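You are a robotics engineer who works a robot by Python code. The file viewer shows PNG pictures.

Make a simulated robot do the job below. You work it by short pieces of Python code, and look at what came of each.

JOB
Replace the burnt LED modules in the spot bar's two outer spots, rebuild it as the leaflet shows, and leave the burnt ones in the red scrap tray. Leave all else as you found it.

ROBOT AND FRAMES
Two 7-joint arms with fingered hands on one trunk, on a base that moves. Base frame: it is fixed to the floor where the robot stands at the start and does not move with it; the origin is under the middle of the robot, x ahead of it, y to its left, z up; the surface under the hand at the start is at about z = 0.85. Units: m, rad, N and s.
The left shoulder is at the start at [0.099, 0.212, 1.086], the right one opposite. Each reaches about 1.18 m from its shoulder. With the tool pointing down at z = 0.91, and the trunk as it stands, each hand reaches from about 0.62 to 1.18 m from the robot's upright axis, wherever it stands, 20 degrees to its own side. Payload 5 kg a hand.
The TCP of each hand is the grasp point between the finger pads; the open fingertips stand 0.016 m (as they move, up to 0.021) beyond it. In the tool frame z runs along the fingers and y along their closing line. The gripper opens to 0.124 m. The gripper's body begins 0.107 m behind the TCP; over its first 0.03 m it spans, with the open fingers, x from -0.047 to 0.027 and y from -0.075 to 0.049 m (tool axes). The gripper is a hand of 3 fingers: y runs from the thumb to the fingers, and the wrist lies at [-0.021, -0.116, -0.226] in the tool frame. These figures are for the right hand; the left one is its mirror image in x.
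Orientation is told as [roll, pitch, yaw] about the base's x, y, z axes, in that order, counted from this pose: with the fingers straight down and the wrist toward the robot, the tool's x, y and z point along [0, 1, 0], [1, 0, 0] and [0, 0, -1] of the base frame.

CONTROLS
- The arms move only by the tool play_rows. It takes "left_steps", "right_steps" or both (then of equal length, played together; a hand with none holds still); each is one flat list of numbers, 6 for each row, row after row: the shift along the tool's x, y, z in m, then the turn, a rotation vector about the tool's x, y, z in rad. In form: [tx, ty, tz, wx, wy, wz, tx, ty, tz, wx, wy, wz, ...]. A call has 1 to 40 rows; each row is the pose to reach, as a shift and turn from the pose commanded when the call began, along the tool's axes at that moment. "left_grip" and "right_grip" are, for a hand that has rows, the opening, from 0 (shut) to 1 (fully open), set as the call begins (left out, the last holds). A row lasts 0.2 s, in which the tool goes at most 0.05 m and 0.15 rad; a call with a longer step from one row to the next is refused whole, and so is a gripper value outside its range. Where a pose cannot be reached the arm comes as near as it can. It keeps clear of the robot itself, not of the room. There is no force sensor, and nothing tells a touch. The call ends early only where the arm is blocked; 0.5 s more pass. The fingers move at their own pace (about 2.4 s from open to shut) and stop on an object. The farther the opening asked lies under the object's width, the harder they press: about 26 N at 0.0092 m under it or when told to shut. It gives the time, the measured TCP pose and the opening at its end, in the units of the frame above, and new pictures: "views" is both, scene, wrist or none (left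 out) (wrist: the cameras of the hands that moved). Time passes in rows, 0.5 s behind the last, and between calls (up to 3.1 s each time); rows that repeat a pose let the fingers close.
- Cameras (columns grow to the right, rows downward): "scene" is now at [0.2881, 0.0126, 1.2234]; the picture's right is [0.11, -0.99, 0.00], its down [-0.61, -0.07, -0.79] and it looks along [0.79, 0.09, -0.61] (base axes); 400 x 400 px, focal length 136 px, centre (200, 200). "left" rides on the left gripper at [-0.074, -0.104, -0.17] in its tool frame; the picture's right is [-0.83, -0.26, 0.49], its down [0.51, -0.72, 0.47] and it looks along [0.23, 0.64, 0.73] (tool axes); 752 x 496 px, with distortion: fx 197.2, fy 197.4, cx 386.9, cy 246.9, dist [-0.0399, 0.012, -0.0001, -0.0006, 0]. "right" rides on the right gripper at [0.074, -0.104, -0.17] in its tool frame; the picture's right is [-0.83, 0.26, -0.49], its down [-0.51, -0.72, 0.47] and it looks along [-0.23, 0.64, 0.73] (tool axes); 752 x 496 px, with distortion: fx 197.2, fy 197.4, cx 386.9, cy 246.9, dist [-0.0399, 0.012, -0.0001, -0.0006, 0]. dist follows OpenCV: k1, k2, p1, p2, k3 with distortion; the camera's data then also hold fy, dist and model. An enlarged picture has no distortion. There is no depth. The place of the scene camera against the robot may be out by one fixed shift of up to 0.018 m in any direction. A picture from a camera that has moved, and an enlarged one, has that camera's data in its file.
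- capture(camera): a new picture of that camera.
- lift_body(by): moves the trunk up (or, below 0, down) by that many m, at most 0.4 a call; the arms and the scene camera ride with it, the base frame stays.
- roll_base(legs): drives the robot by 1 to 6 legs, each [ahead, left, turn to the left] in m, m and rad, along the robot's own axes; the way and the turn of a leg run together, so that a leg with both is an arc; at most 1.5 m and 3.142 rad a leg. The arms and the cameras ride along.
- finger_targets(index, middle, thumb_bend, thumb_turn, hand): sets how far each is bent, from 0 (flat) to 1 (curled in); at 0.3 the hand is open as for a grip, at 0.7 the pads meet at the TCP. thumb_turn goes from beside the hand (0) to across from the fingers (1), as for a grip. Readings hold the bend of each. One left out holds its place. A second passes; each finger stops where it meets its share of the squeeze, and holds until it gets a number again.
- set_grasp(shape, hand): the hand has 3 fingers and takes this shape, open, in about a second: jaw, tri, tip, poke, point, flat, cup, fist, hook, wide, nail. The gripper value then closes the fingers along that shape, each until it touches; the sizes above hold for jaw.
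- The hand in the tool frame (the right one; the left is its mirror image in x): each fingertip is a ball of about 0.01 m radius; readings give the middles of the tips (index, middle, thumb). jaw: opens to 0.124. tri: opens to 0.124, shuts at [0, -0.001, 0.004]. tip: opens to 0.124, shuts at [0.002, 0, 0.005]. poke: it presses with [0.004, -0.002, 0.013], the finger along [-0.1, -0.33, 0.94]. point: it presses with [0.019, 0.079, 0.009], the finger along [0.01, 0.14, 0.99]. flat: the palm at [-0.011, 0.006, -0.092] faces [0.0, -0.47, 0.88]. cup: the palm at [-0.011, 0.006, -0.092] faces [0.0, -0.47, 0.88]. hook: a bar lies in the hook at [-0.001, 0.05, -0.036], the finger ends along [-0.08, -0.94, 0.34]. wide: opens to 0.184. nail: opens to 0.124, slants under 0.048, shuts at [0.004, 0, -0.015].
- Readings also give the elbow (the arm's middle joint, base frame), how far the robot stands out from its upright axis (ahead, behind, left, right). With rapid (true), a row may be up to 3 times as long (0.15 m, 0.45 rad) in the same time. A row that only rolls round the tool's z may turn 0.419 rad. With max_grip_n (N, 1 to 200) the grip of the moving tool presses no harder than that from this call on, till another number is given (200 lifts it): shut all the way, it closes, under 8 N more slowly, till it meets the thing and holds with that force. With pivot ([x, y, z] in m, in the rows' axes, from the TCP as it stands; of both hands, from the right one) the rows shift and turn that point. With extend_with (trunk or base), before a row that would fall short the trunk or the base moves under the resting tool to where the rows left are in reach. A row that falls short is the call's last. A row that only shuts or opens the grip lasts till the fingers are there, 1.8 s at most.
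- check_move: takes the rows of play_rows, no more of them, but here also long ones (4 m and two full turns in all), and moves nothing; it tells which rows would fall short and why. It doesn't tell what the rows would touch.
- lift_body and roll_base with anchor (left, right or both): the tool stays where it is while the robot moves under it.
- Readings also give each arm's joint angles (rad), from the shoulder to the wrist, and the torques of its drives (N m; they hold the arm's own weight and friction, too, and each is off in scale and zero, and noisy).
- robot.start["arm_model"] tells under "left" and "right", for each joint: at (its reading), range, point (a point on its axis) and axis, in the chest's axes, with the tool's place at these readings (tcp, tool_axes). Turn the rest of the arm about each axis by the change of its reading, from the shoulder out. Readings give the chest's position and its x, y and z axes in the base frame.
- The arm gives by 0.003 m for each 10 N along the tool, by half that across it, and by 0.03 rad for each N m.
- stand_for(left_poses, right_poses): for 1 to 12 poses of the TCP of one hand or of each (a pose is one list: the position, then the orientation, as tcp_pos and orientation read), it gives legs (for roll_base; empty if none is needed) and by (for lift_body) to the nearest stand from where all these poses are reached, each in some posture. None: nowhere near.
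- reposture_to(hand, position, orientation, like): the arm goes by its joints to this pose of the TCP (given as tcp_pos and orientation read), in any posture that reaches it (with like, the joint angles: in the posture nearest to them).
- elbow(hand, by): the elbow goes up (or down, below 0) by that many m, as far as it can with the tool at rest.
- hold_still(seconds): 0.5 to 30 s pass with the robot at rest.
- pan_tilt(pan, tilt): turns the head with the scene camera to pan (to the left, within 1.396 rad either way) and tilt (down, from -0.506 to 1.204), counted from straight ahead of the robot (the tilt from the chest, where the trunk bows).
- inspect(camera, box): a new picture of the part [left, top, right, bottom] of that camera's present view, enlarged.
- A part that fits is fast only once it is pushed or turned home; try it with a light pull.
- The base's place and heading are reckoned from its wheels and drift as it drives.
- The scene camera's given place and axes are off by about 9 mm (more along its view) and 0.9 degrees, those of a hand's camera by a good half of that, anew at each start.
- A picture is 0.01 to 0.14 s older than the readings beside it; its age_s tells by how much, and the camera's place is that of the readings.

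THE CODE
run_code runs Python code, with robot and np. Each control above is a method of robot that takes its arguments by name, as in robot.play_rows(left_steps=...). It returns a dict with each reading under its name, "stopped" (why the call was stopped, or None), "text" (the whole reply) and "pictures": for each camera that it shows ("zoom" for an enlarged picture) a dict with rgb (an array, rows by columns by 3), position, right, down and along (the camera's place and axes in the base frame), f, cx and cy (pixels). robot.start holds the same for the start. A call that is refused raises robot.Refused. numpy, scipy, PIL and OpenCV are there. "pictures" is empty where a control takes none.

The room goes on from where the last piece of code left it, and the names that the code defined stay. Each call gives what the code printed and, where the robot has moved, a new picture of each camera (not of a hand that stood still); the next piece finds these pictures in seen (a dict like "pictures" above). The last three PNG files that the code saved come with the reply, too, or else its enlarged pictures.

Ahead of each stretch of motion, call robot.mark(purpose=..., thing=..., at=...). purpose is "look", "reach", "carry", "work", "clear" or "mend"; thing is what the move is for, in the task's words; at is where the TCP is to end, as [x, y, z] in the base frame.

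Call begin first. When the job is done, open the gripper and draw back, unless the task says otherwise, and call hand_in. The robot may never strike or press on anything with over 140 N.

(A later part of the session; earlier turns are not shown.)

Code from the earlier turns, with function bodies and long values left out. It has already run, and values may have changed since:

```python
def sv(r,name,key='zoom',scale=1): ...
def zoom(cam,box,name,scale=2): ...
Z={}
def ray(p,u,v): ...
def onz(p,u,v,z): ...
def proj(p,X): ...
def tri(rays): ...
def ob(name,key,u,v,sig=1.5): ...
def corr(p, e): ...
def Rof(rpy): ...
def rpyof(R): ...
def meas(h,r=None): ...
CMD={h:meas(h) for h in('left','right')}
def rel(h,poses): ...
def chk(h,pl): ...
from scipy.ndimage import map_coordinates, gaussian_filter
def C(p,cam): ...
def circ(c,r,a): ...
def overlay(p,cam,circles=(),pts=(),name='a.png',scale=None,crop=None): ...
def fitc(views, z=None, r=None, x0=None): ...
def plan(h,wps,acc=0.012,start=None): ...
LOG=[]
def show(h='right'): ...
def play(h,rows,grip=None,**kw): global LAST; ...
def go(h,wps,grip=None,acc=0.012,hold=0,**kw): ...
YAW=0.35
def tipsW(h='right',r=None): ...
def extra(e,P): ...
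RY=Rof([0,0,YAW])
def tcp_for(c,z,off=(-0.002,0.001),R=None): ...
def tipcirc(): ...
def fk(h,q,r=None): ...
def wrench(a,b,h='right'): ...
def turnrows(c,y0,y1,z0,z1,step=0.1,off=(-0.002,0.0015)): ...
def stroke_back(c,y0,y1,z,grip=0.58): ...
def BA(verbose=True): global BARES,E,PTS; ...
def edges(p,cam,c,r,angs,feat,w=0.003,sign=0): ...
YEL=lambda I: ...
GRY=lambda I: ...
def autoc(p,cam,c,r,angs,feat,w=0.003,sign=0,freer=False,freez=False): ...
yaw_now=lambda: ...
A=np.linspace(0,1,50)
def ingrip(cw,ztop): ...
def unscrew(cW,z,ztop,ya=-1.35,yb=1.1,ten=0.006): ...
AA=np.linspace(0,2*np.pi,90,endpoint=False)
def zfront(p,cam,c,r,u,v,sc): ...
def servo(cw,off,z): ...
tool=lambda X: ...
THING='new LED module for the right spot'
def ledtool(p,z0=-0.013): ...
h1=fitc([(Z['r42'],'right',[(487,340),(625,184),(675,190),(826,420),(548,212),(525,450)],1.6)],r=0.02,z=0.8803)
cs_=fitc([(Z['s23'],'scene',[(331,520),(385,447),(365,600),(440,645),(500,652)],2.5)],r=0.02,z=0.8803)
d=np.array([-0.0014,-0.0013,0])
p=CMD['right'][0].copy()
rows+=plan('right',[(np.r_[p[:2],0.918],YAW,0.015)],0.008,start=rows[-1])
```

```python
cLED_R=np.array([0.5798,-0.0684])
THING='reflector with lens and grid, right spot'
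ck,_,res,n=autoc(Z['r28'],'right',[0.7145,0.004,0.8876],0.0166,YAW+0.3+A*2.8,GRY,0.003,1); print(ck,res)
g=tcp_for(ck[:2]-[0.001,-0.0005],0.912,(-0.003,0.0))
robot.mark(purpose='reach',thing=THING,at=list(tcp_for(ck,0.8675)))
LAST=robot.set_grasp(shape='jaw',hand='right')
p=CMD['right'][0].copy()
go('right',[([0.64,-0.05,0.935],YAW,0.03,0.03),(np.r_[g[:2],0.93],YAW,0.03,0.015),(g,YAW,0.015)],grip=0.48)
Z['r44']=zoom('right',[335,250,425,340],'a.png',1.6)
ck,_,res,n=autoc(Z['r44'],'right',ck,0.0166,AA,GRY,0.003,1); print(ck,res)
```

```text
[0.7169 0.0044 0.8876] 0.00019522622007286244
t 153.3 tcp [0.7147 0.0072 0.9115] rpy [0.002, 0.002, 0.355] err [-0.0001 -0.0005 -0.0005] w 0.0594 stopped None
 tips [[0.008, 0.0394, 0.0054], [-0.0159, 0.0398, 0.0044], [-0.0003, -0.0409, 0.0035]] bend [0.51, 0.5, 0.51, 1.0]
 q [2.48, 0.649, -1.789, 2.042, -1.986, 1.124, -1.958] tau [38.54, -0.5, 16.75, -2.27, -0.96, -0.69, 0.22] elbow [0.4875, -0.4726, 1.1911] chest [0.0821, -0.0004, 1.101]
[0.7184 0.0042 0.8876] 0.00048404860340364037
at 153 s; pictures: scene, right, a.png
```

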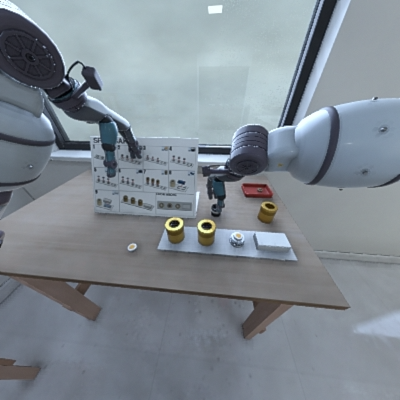

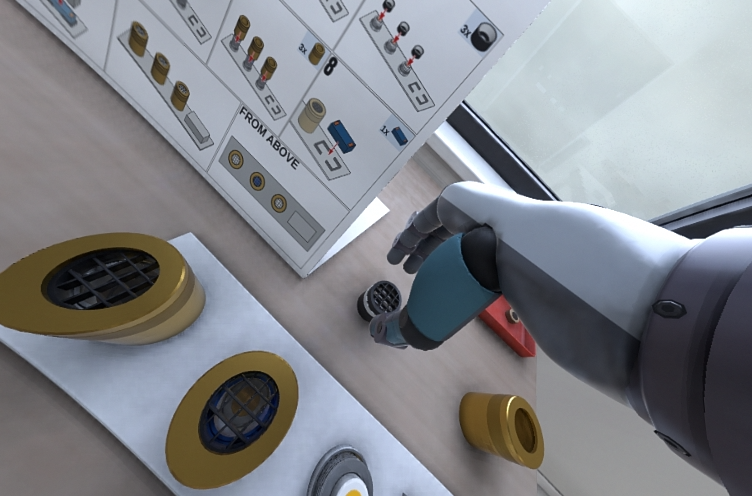

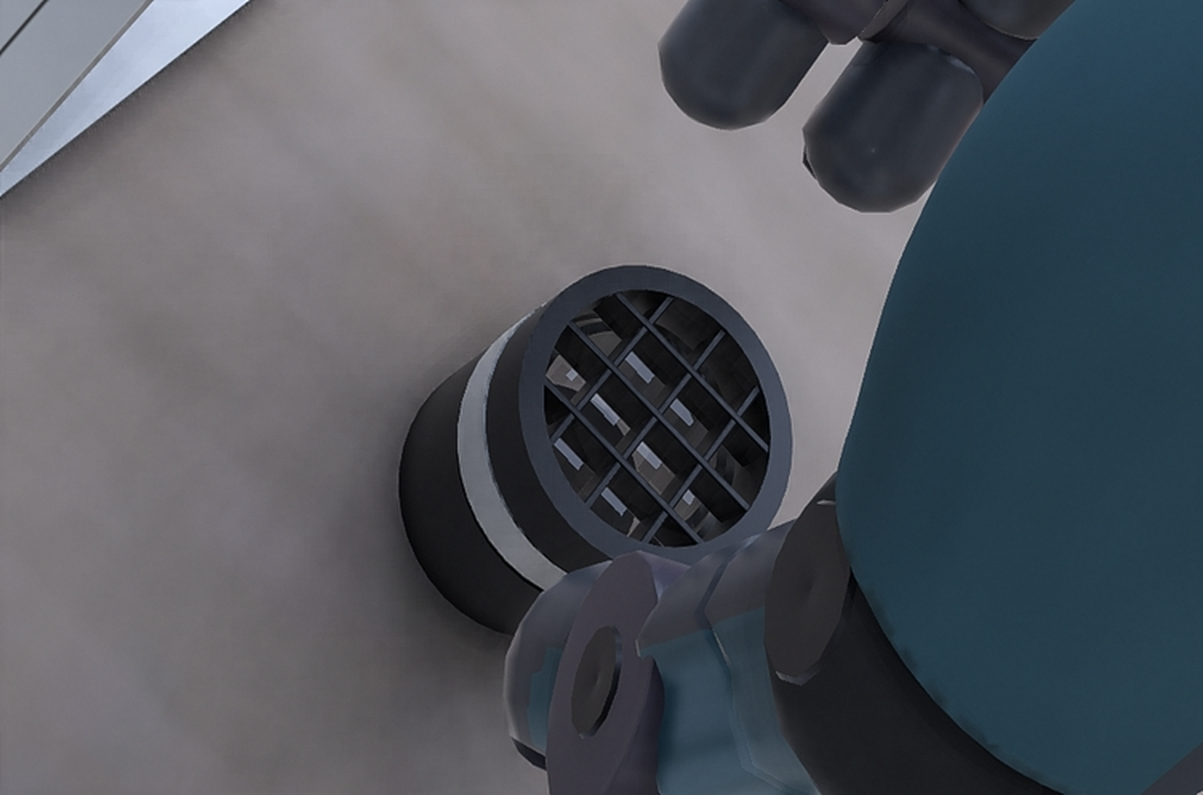

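```python
def hough(p,cam,c,parts,span=0.005,step=0.0004):
    """parts: (z, r, angs, feat, sign). Best common centre."""
    q=C(p,cam); Fs={}; 
    for z,r,angs,feat,sign in parts:
        if feat not in Fs: Fs[feat]=gaussian_filter(feat(p['rgb'].astype(float)),1.0)
    def score(cx,cy,d):
        s=0
        for z,r,angs,feat,sign in parts:
            a=proj(q,circ([cx,cy,z],r+d,angs)); b=proj(q,circ([cx,cy,z],r-d,angs)); F=Fs[feat]
            g=map_coordinates(F,[a[:,1]-.5,a[:,0]-.5],order=1,mode='nearest')-map_coordinates(F,[b[:,1]-.5,b[:,0]-.5],order=1,mode='nearest')
            s+=np.sum(np.tanh((g*sign if sign else np.abs(g))/15))
        return s
    best=np.array(c[:2],float)
    for sp,st,d in ((span,step,0.0004),(0.0005,0.0001,0.0002)):
        gs=np.arange(-sp,sp+1e-9,st); S=np.array([[score(best[0]+i,best[1]+j,d) for j in gs] for i in gs])
        i,j=np.unravel_index(S.argmax(),S.shape); best=best+[gs[i],gs[j]]
    return best,S.max()/sum(len(x[2]) for x in parts)
zt=0.8503+0.0373
c1,s=hough(Z['r44'],'right',ck,[(zt,0.020,YAW-1.6+A*2.4,GRY,1),(zt,0.0166,AA,GRY,1)]);print(c1,s)
c2,s=hough(Z['r44'],'right',ck,[(0.8506,0.020,YAW+1.2+A*1.7,GRY,1)]);print(c2,s)
overlay(Z['r44'],'right',[np.r_[c1,zt,0.02],np.r_[c1,zt,0.0166],np.r_[c1,0.8503,0.02],np.r_[c1,0.8703,0.02],np.r_[c1,0.8783,0.02]],name='a.png')
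```

```text
[0.7151 0.0028] 0.8717807451999212
[0.7137 0.0031] 0.9248173170241146
at 153 s; pictures: a.png
```

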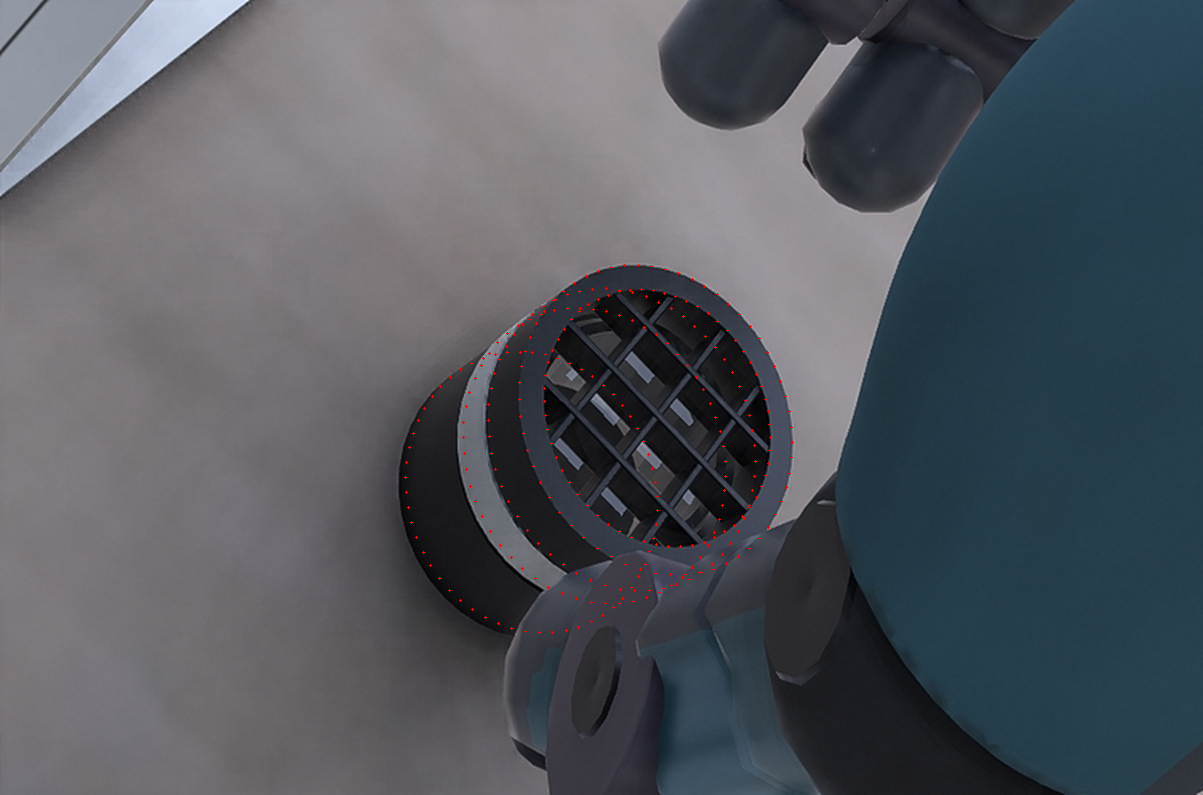

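```python
OFFK=(-0.003,0.0)
g=servo(c2+[0.0003,0],OFFK,0.8675); print(g)
go('right',[(g+[0,0,0.028],YAW,0.015,0.008),(g,YAW,0.012)],acc=0.008)
play('right',[CMD['right']],grip=0.0,max_grip_n=9)
zgrip=meas('right')[0][2]; print(tipcirc())
Z['r45']=zoom('right',[345,245,435,335],'a.png',1.6)
def stacktool(p,zb):
    pm,Rm=meas('right'); y=yaw_now(); c0=pm+Rm@np.array([-0.003,0,zb]); z=c0[2]
    cb,s=hough(p,'right',c0,[(z,0.020,y+1.1+A*1.3,GRY,0),(z+0.0198,0.020,y+0.9+A*1.9,GRY,-1)],span=0.004)
    ct,s2=hough(p,'right',c0,[(z+0.0373,0.0166,y+0.1+A*3.0,GRY,1)],span=0.004)
    print('reflector',cb,Rm.T@(np.r_[cb,z]-pm),s,'grid',ct,Rm.T@(np.r_[ct,z+0.0373]-pm),s2); return np.r_[cb,z],np.r_[ct,z+0.0373]
ZB=zgrip-0.8503
cb,ct=stacktool(Z['r45'],ZB)
robot.mark(purpose='carry',thing=THING,at=list(tcp_for(cLED_R,0.8803+ZB,OFFK)))
g=tcp_for(cLED_R-[0.0012,-0.0007],0.8803+ZB+0.018,OFFK); p=CMD['right'][0].copy()
go('right',[(np.r_[p[:2],0.93],YAW,0.012,0.03),(np.r_[g[:2],0.932],YAW,0.025,0.015),(g,YAW,0.008)],acc=0.006)
Z['r46']=zoom('right',[345,245,435,335],'b.png',1.6)
Z['s25']=zoom('scene',[215,205,265,255],'c.png',2.5)
cb,ct=stacktool(Z['r46'],ZB)
```

```text
[0.7131 0.0064 0.8675]
t 155.0 tcp [0.7144 0.0065 0.8669] rpy [0.002, 0.002, 0.355] err [ 0.0013  0.0001 -0.0006] w 0.0596 stopped None
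 tips [[0.008, 0.0394, 0.0054], [-0.0159, 0.0398, 0.0044], [-0.0003, -0.0409, 0.0035]] bend [0.51, 0.5, 0.51, 1.0]
 q [2.449, 0.649, -1.833, 2.058, -2.063, 1.093, -1.913] tau [38.33, -1.43, 16.73, -1.88, -0.98, -0.65, 0.14] elbow [0.4932, -0.4754, 1.1694] chest [0.0836, 0.0002, 1.0953]
t 156.6 tcp [0.7147 0.0064 0.8667] rpy [0.002, 0.002, 0.355] err [ 0.0016  0.     -0.0008] w 0.03 stopped None
 tips [[0.0088, 0.0214, 0.0048], [-0.0161, 0.0241, 0.0055], [0.0007, -0.0302, 0.0042]] bend [0.62, 0.61, 0.58, 1.0]
 q [2.449, 0.649, -1.833, 2.058, -2.063, 1.093, -1.913] tau [38.67, -0.67, 16.96, -1.45, -0.93, -0.59, 0.21] elbow [0.4932, -0.4754, 1.1694] chest [0.0838, 0.0002, 1.0952]
(array([-0.0064, -0.0026]), np.float64(0.02845211006943557))
reflector [0.7129 0.0012] [-0.0043 -0.0035  0.0164] 0.7776778608575056 grid [0.7143 0.0013] [-0.0046 -0.0022 -0.0209] 0.44814535712781406
t 160.1 tcp [ 0.5792 -0.0648  0.9144] rpy [0.002, 0.002, 0.355] err [ 0.0016  0.0001 -0.0003] w 0.0283 stopped None
 tips [[0.0088, 0.0214, 0.0048], [-0.0156, 0.0236, 0.0056], [0.0004, -0.0291, 0.0039]] bend [0.62, 0.61, 0.58, 1.0]
 q [2.539, 0.888, -1.792, 2.423, -2.019, 1.215, -1.838] tau [30.12, -3.54, 14.35, -2.16, -1.1, -0.54, 0.25] elbow [0.4122, -0.5626, 1.1903] chest [0.083, 0.0004, 1.1003]
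reflector [ 0.5773 -0.0687] [-0.003  -0.0031  0.0164] 0.5382872675525208 grid [ 0.5781 -0.0685] [-0.003  -0.0024 -0.0209] 0.4056614174628649
at 160 s; pictures: scene, right, a.png, b.png, c.png
```

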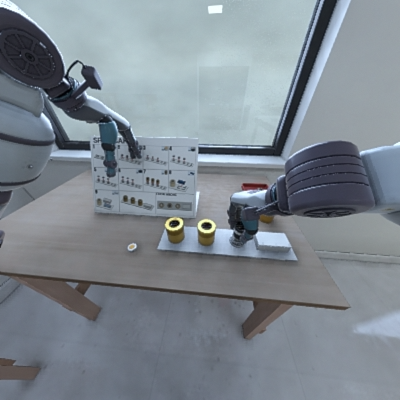

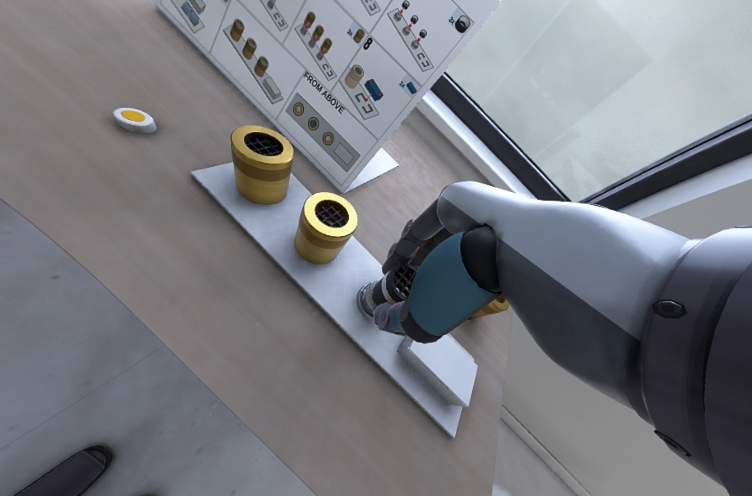

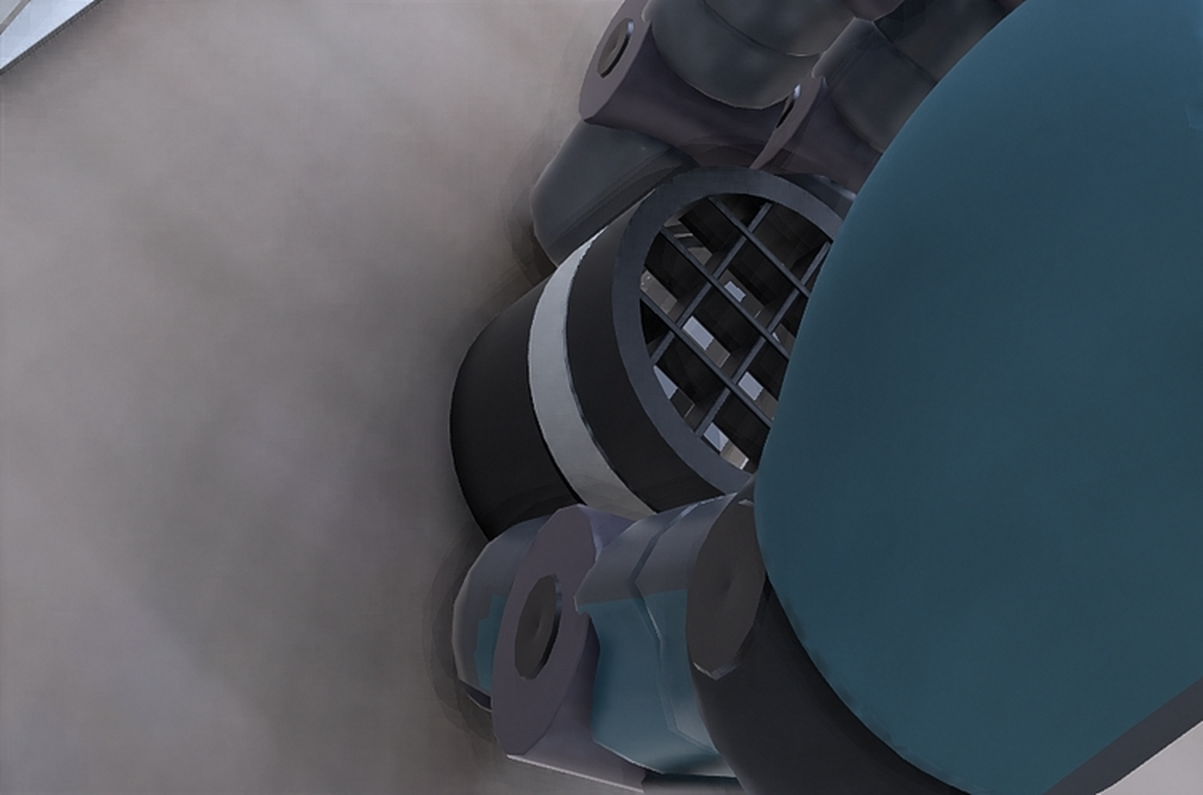

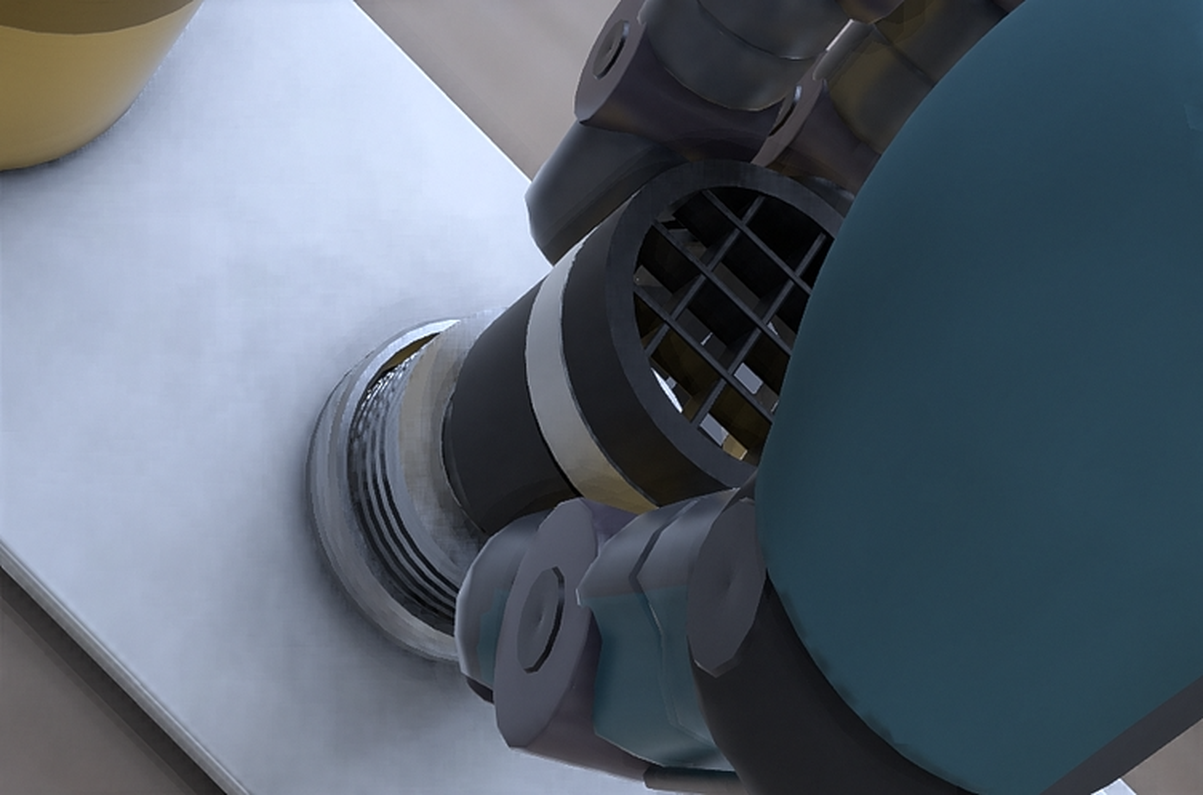

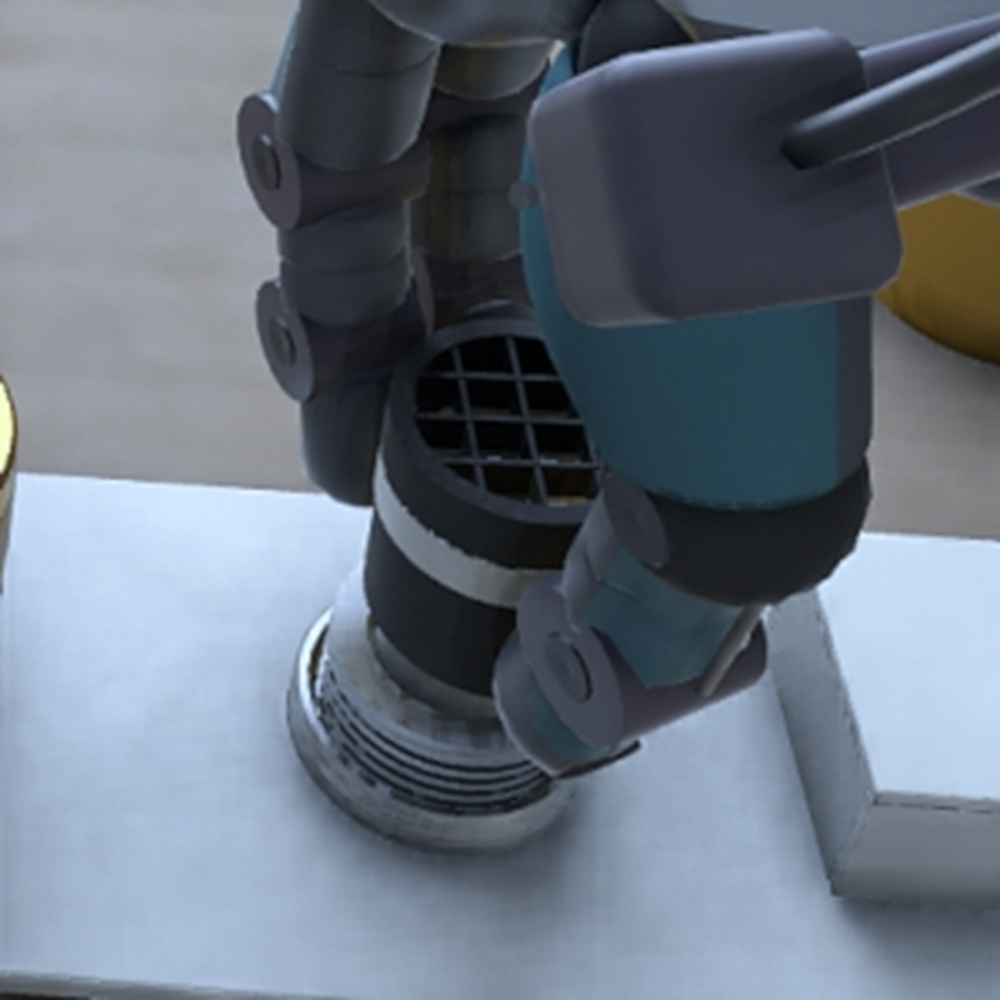

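```python
def ring(p,c,y=YAW,a0=0.9,a1=3.0):
    return hough(p,'right',c,[(0.855,0.0236,y+a0+A*(a1-a0),GRY,1)],span=0.004)
r43,s1=ring(Z['r43'],cLED_R); r46,s2=ring(Z['r46'],cLED_R); print(r43,s1,r46,s2)
led=np.array([0.5796,-0.0684])+r46-r43; print('LED in this shot',led,'shift',led-cb[:2])
h43,_=hough(Z['r43'],'right',cLED_R,[(0.8803,0.02,YAW-1+A*4.3,GRY,0)],span=0.003); print('HS',h43)
overlay(Z['r46'],'right',[np.r_[r46,0.855,0.0236],np.r_[h43+r46-r43,0.8803,0.02],np.r_[cb,0.02],np.r_[ct,0.0166],np.r_[cb+[0,0,0.0198],0.02]],name='a.png')
overlay(Z['r43'],'right',[np.r_[r43,0.855,0.0236],np.r_[h43,0.8803,0.02],np.r_[0.5796,-0.0684,0.8885,0.008]],name='b.png')
```

```text
[ 0.5807 -0.0673] 0.4341315992678769 [ 0.5809 -0.0671] 0.5163194106633288
LED in this shot [ 0.5798 -0.0682] shift [0.0025 0.0005]
HS [ 0.5799 -0.0679]
at 160 s; pictures: a.png, b.png
```

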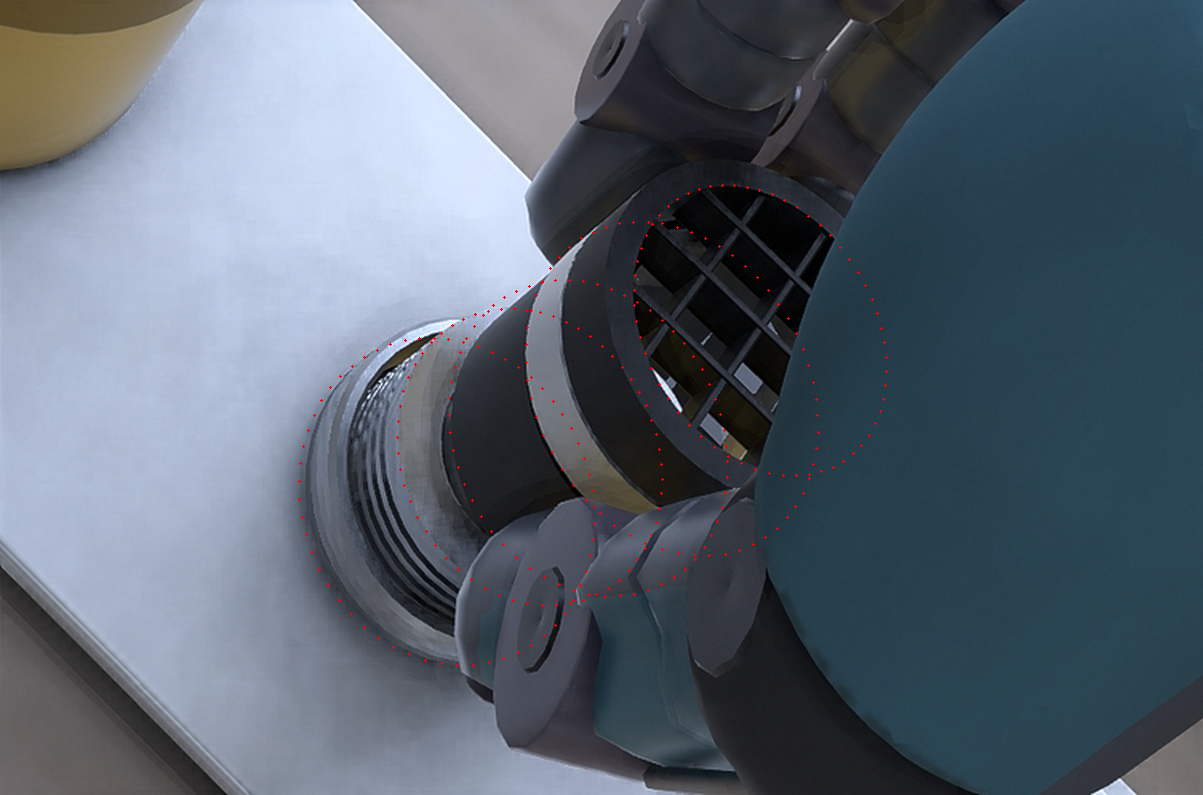

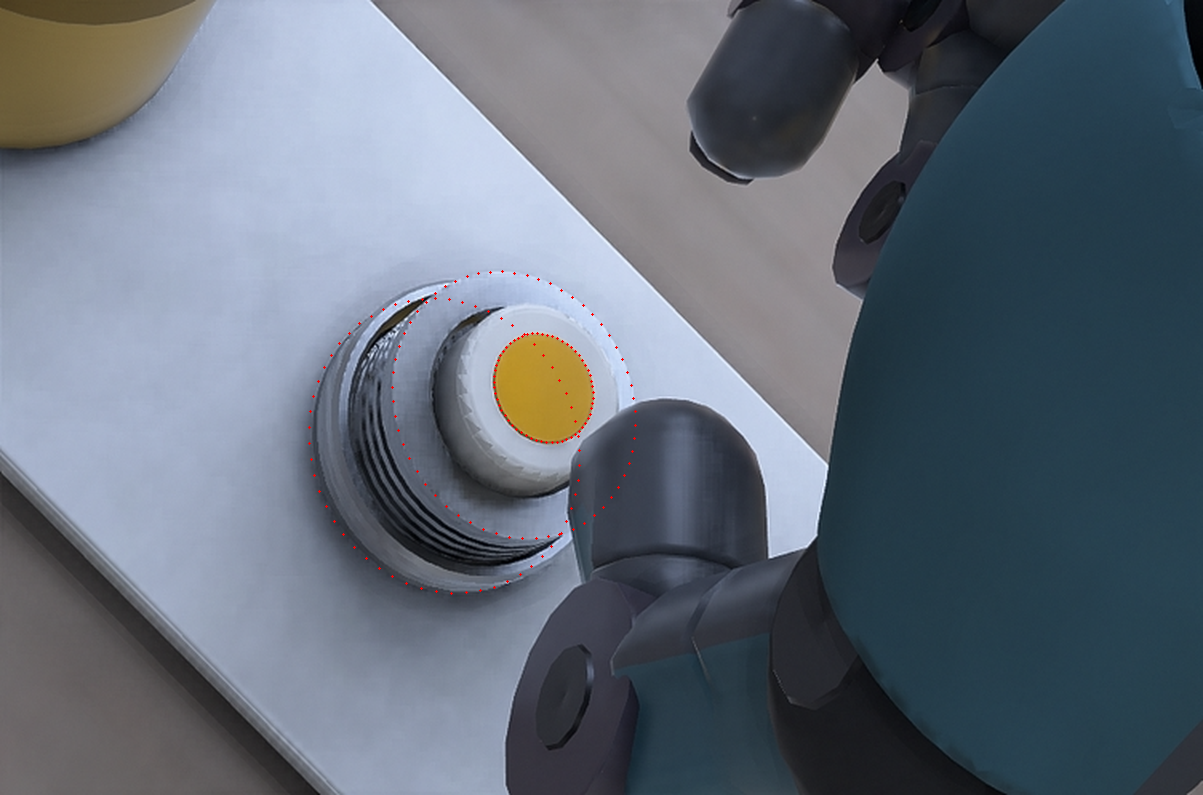

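```python
p=CMD['right'][0].copy(); g=np.r_[p[:2]+[0.0023,0.0001],0.9015]
go('right',[(np.r_[g[:2],0.911],YAW,0.003,0.001),(g,YAW,0.003)],acc=0.003)
w=wrench(LOG[-2],LOG[-1]); ez=meas('right')[0][2]-g[2]; print(w,ez)
if ez<0.0012 and w[2]>-2.5:
    go('right',[(np.r_[g[:2],0.8955],YAW,0.003)],acc=0.003); print(wrench(LOG[-2],LOG[-1]))
Z['r47']=zoom('right',[345,245,435,335],'b.png',1.6)
Z['s25']=zoom('scene',[215,205,265,255],'c.png',2.5)
cb,ct=stacktool(Z['r47'],ZB); print(ring(Z['r47'],cLED_R))
```

```text
t 161.6 tcp [ 0.5808 -0.0643  0.9016] rpy [0.002, 0.002, 0.355] err [0.0009 0.0005 0.0001] w 0.0282 stopped None
 tips [[0.0094, 0.0208, 0.0059], [-0.0156, 0.0236, 0.0056], [0.0004, -0.0291, 0.0039]] bend [0.62, 0.61, 0.59, 1.0]
 q [2.517, 0.887, -1.803, 2.421, -2.053, 1.21, -1.829] tau [29.73, -3.22, 13.67, -1.45, -1.03, -0.22, 0.17] elbow [0.4126, -0.5623, 1.183] chest [0.0831, 0.0005, 1.1003]
[-1.7502 -1.333  -1.1291  0.0465 -0.4307 -0.0765] 9.999999999998899e-05
t 162.5 tcp [ 0.5794 -0.0644  0.897 ] rpy [0.003, -0.002, 0.353] err [-0.0005  0.0004  0.0015] w 0.0283 stopped None
 tips [[0.0086, 0.021, 0.0052], [-0.0156, 0.0236, 0.0056], [0.0004, -0.0291, 0.0039]] bend [0.62, 0.61, 0.59, 1.0]
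 q [2.506, 0.887, -1.806, 2.423, -2.07, 1.206, -1.824] tau [27.05, -2.81, 10.5, -1.4, -0.22, 0.41, -0.08] elbow [0.4159, -0.5604, 1.1775] chest [0.0817, 0.0013, 1.0995]
[ 0.8331 -1.9284 -5.1323 -0.0529  0.5355  0.2238]
reflector [ 0.5799 -0.0694] [-0.0049 -0.0013  0.0164] 0.7688246923386239 grid [ 0.5813 -0.0699] [-0.0057 -0.0001 -0.0209] 0.34006461300165985
(array([ 0.5808, -0.0682]), np.float64(0.4832054055349574))
at 162 s; pictures: scene, right, b.png, c.png
```

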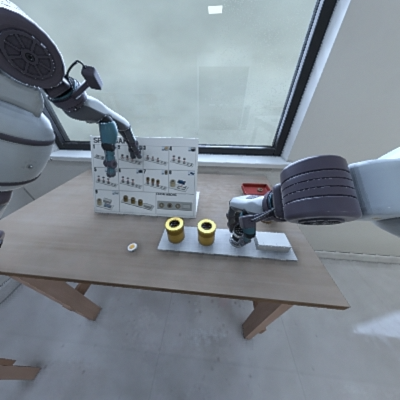

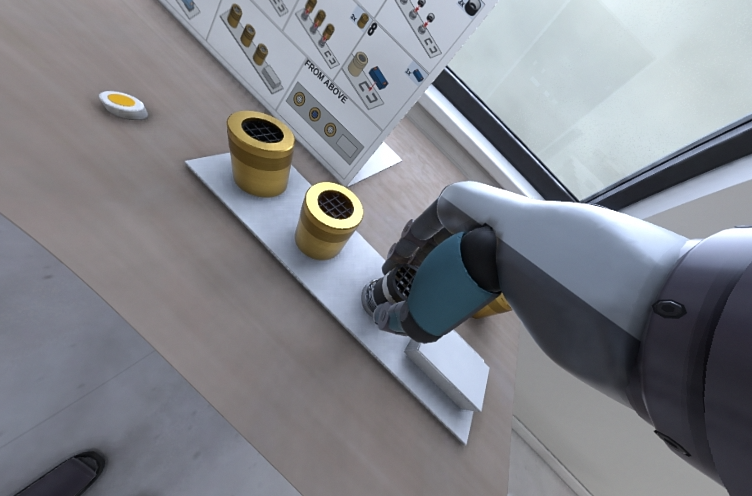

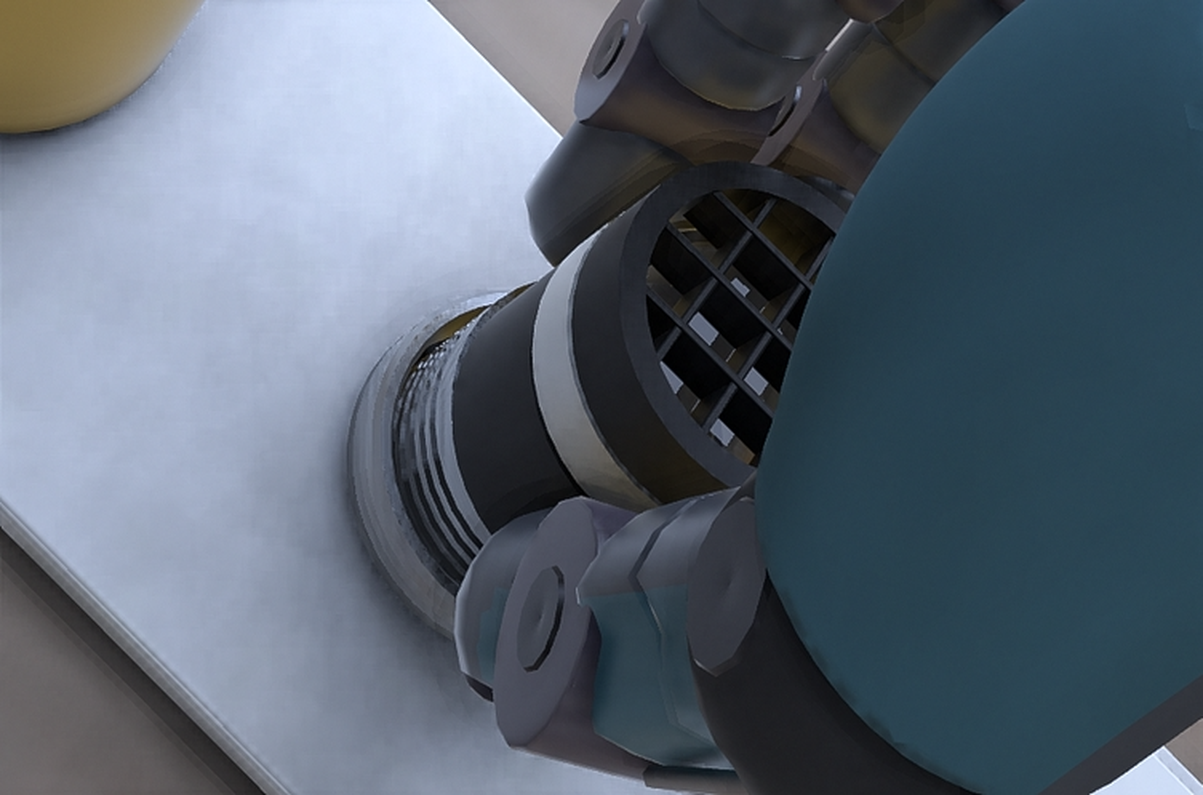

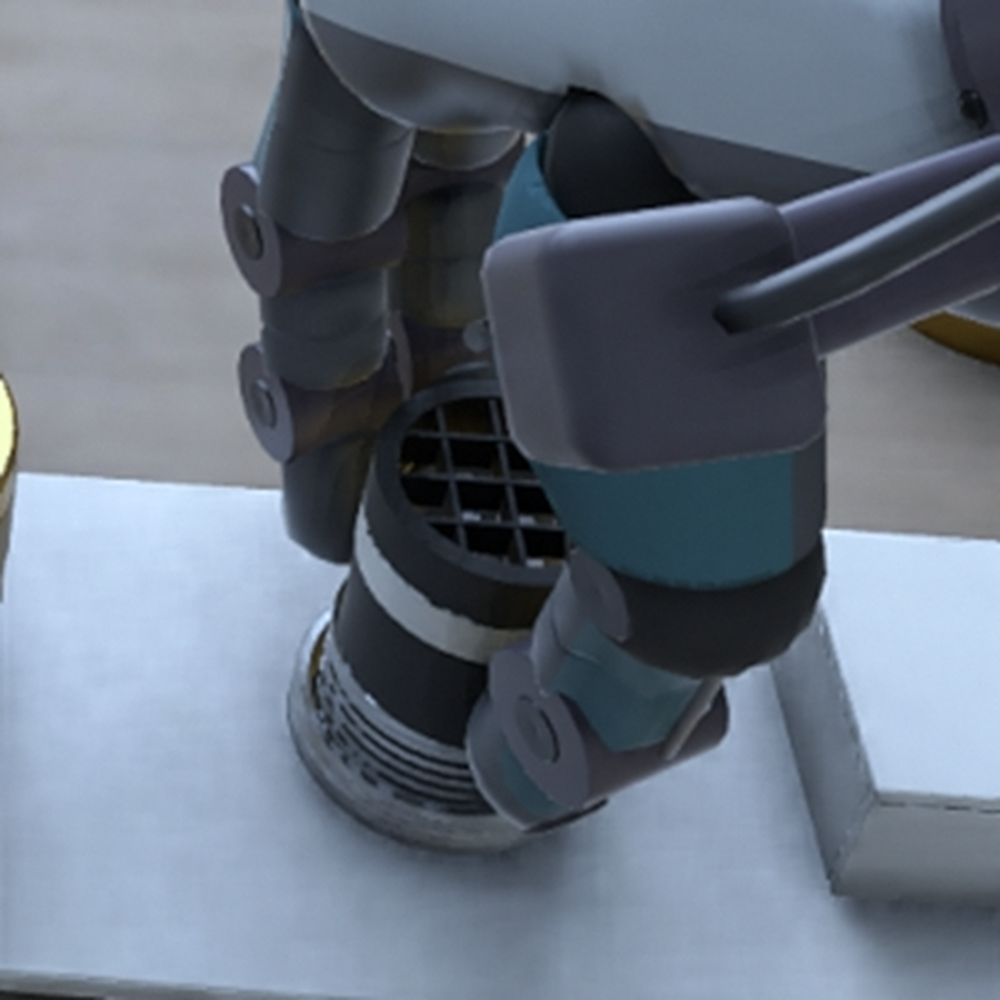

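```python
p=CMD['right'][0].copy()
robot.mark(purpose='clear',thing=THING,at=[p[0],p[1],0.945])
rows=[(p+[0,0,0.0015],RY)]*4
rows+=plan('right',[(np.r_[p[:2],0.945],YAW,0.02)],0.008,start=rows[-1])
play('right',rows,grip=0.55)
Z['r48']=zoom('right',[335,250,425,340],'a.png',1.6)
Z['s26']=zoom('scene',[215,205,265,255],'b.png',2.5)
c1,s=hough(Z['r48'],'right',cLED_R,[(0.9176,0.020,YAW-1.6+A*2.4,GRY,1),(0.9176,0.0166,AA,GRY,1)]);print('grid',c1,s)
print('ring',ring(Z['r48'],cLED_R),'ring before',ring(Z['r25'],cLED_R))
overlay(Z['r48'],'right',[np.r_[c1,z,0.02] for z in (0.9176,0.9083,0.9003,0.8803)],name='c.png')
```

```text
t 164.6 tcp [ 0.58   -0.0642  0.9463] rpy [0.003, 0.0, 0.353] err [0.0001 0.0006 0.0013] w 0.0683 stopped None
 tips [[0.0089, 0.0432, 0.0055], [-0.0165, 0.0428, 0.0051], [0.0006, -0.0462, 0.0039]] bend [0.48, 0.48, 0.48, 1.0]
 q [2.609, 0.887, -1.77, 2.405, -1.927, 1.222, -1.869] tau [28.54, -4.97, 13.49, -3.86, -1.04, -0.55, 0.19] elbow [0.404, -0.5611, 1.2079] chest [0.0826, 0.0001, 1.0961]
grid [ 0.5797 -0.0688] 0.8593961390074247
ring (array([ 0.5798, -0.0671]), np.float64(0.5432566791080987)) ring before (array([ 0.5808, -0.0668]), np.float64(0.5636840319700626))
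at 165 s; pictures: scene, right, a.png, b.png, c.png
```

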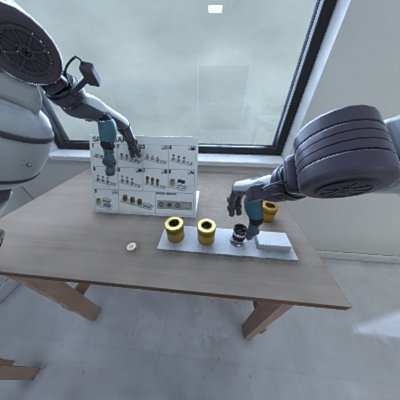

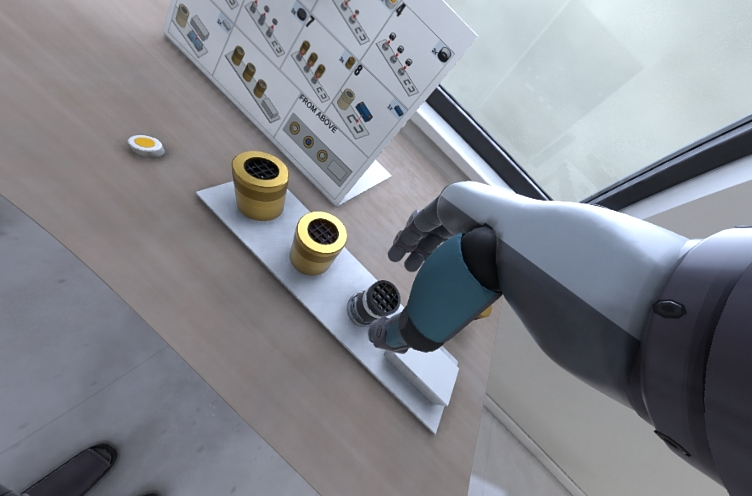

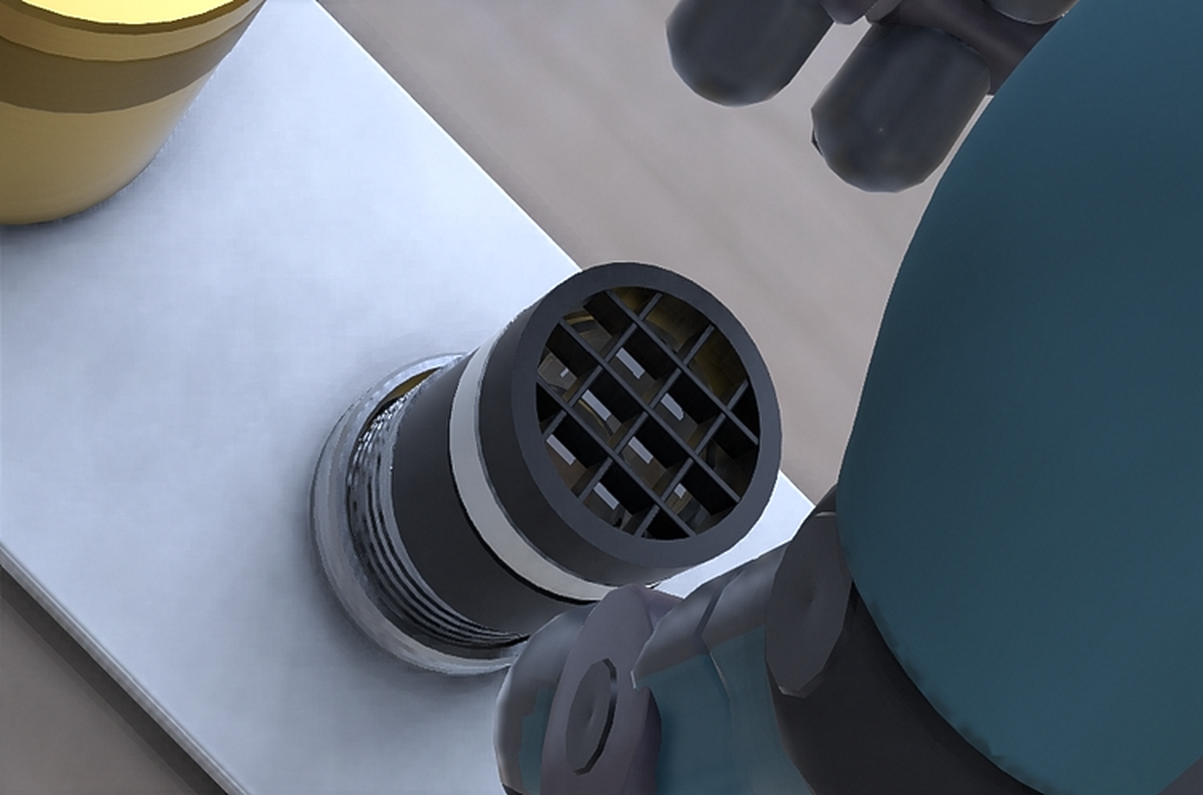

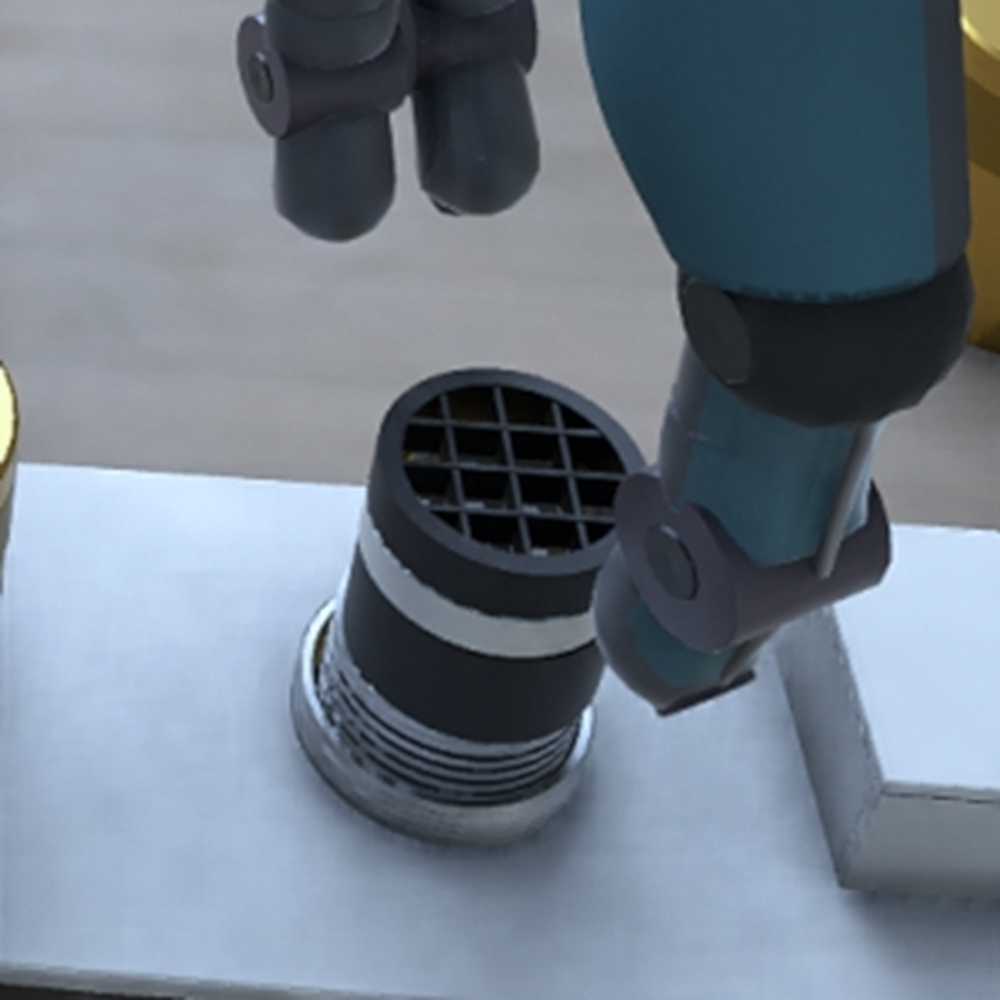

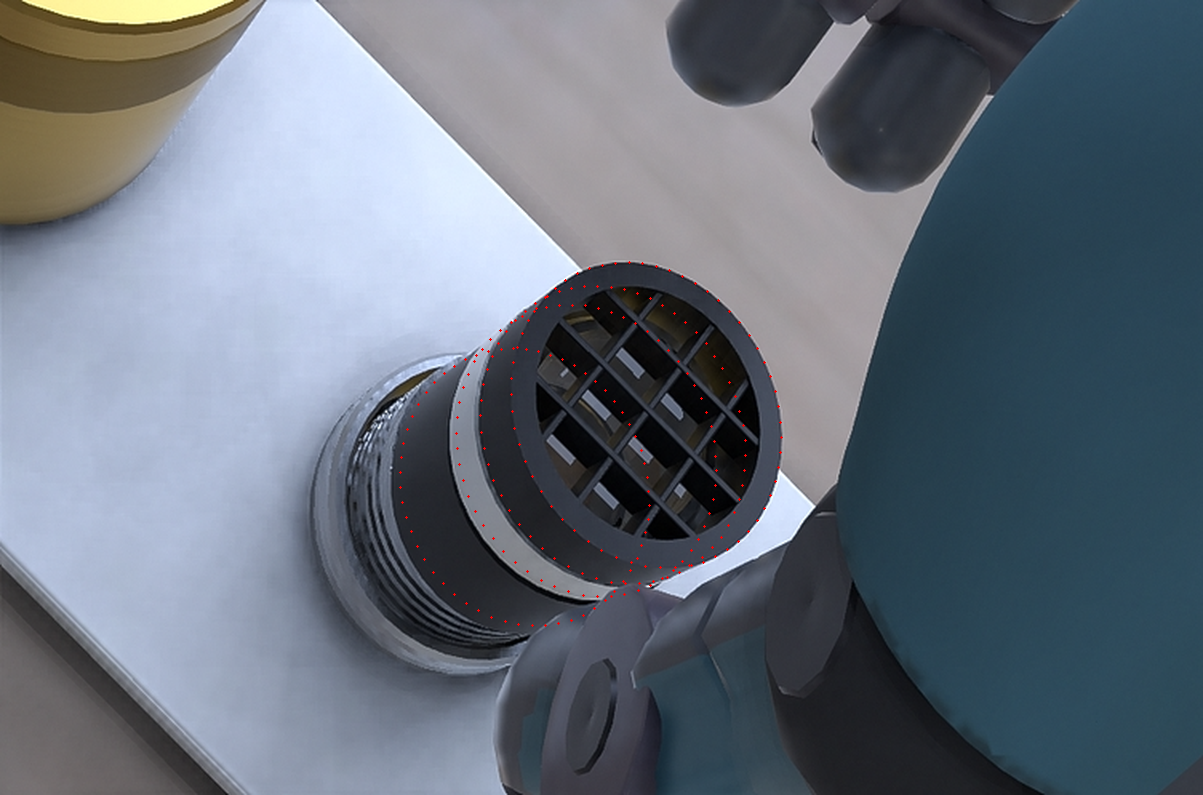

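```python
Z['l9']=zoom('left',[700,215,751,285],'a.png',1.6)
pl=Z['l9']
rl,s=hough(pl,'left',cLED_R,[(0.855,0.0236,1.0+A*1.6,GRY,0)],span=0.005); print('ring left cam',rl,s)
overlay(pl,'left',[np.r_[rl,0.855,0.0236]]+[np.r_[rl+[0,-0.0012],z,0.02] for z in (0.9176,0.9083,0.9003,0.8803)],name='b.png')
for k in ('s11','s26'):
    rs,s=hough(Z[k],'scene',cLED_R,[(0.855,0.0236,1.5+A*2.9,GRY,0)],span=0.004)
    gs,s2=hough(Z[k],'scene',cLED_R,[(0.9176,0.02,-0.6+A*2.0,GRY,1),(0.9176,0.0166,AA,GRY,1)],span=0.004)
    rb,s3=hough(Z[k],'scene',cLED_R,[(0.8803,0.02,1.6+A*2.4,GRY,1)],span=0.004)
    lb,s4=hough(Z[k],'scene',cLED_R,[(0.9003,0.02,1.6+A*2.4,GRY,-1)],span=0.004)
    gb,s5=hough(Z[k],'scene',cLED_R,[(0.9083,0.02,1.6+A*2.4,GRY,1)],span=0.004)
    print(k,'ring',rs,'refl bottom',rb-rs,'lens bottom',lb-rs,'grid bottom',gb-rs,'grid top',gs-rs,np.round([s,s2,s3,s4,s5],2))
```

```text
ring left cam [ 0.5827 -0.0666] 0.5780001614113065
s11 ring [ 0.5819 -0.0677] refl bottom [-0.001   0.0006] lens bottom [-0.0013  0.0006] grid bottom [-0.0008  0.0005] grid top [-0.0001  0.0004] [0.48 0.72 0.86 0.9  0.94]
s26 ring [ 0.5824 -0.067 ] refl bottom [-0.0027 -0.0014] lens bottom [-0.0021 -0.0013] grid bottom [-0.0015 -0.0012] grid top [-0.0004 -0.0018] [0.48 0.71 0.86 0.9  0.81]
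at 165 s; pictures: a.png, b.png
```

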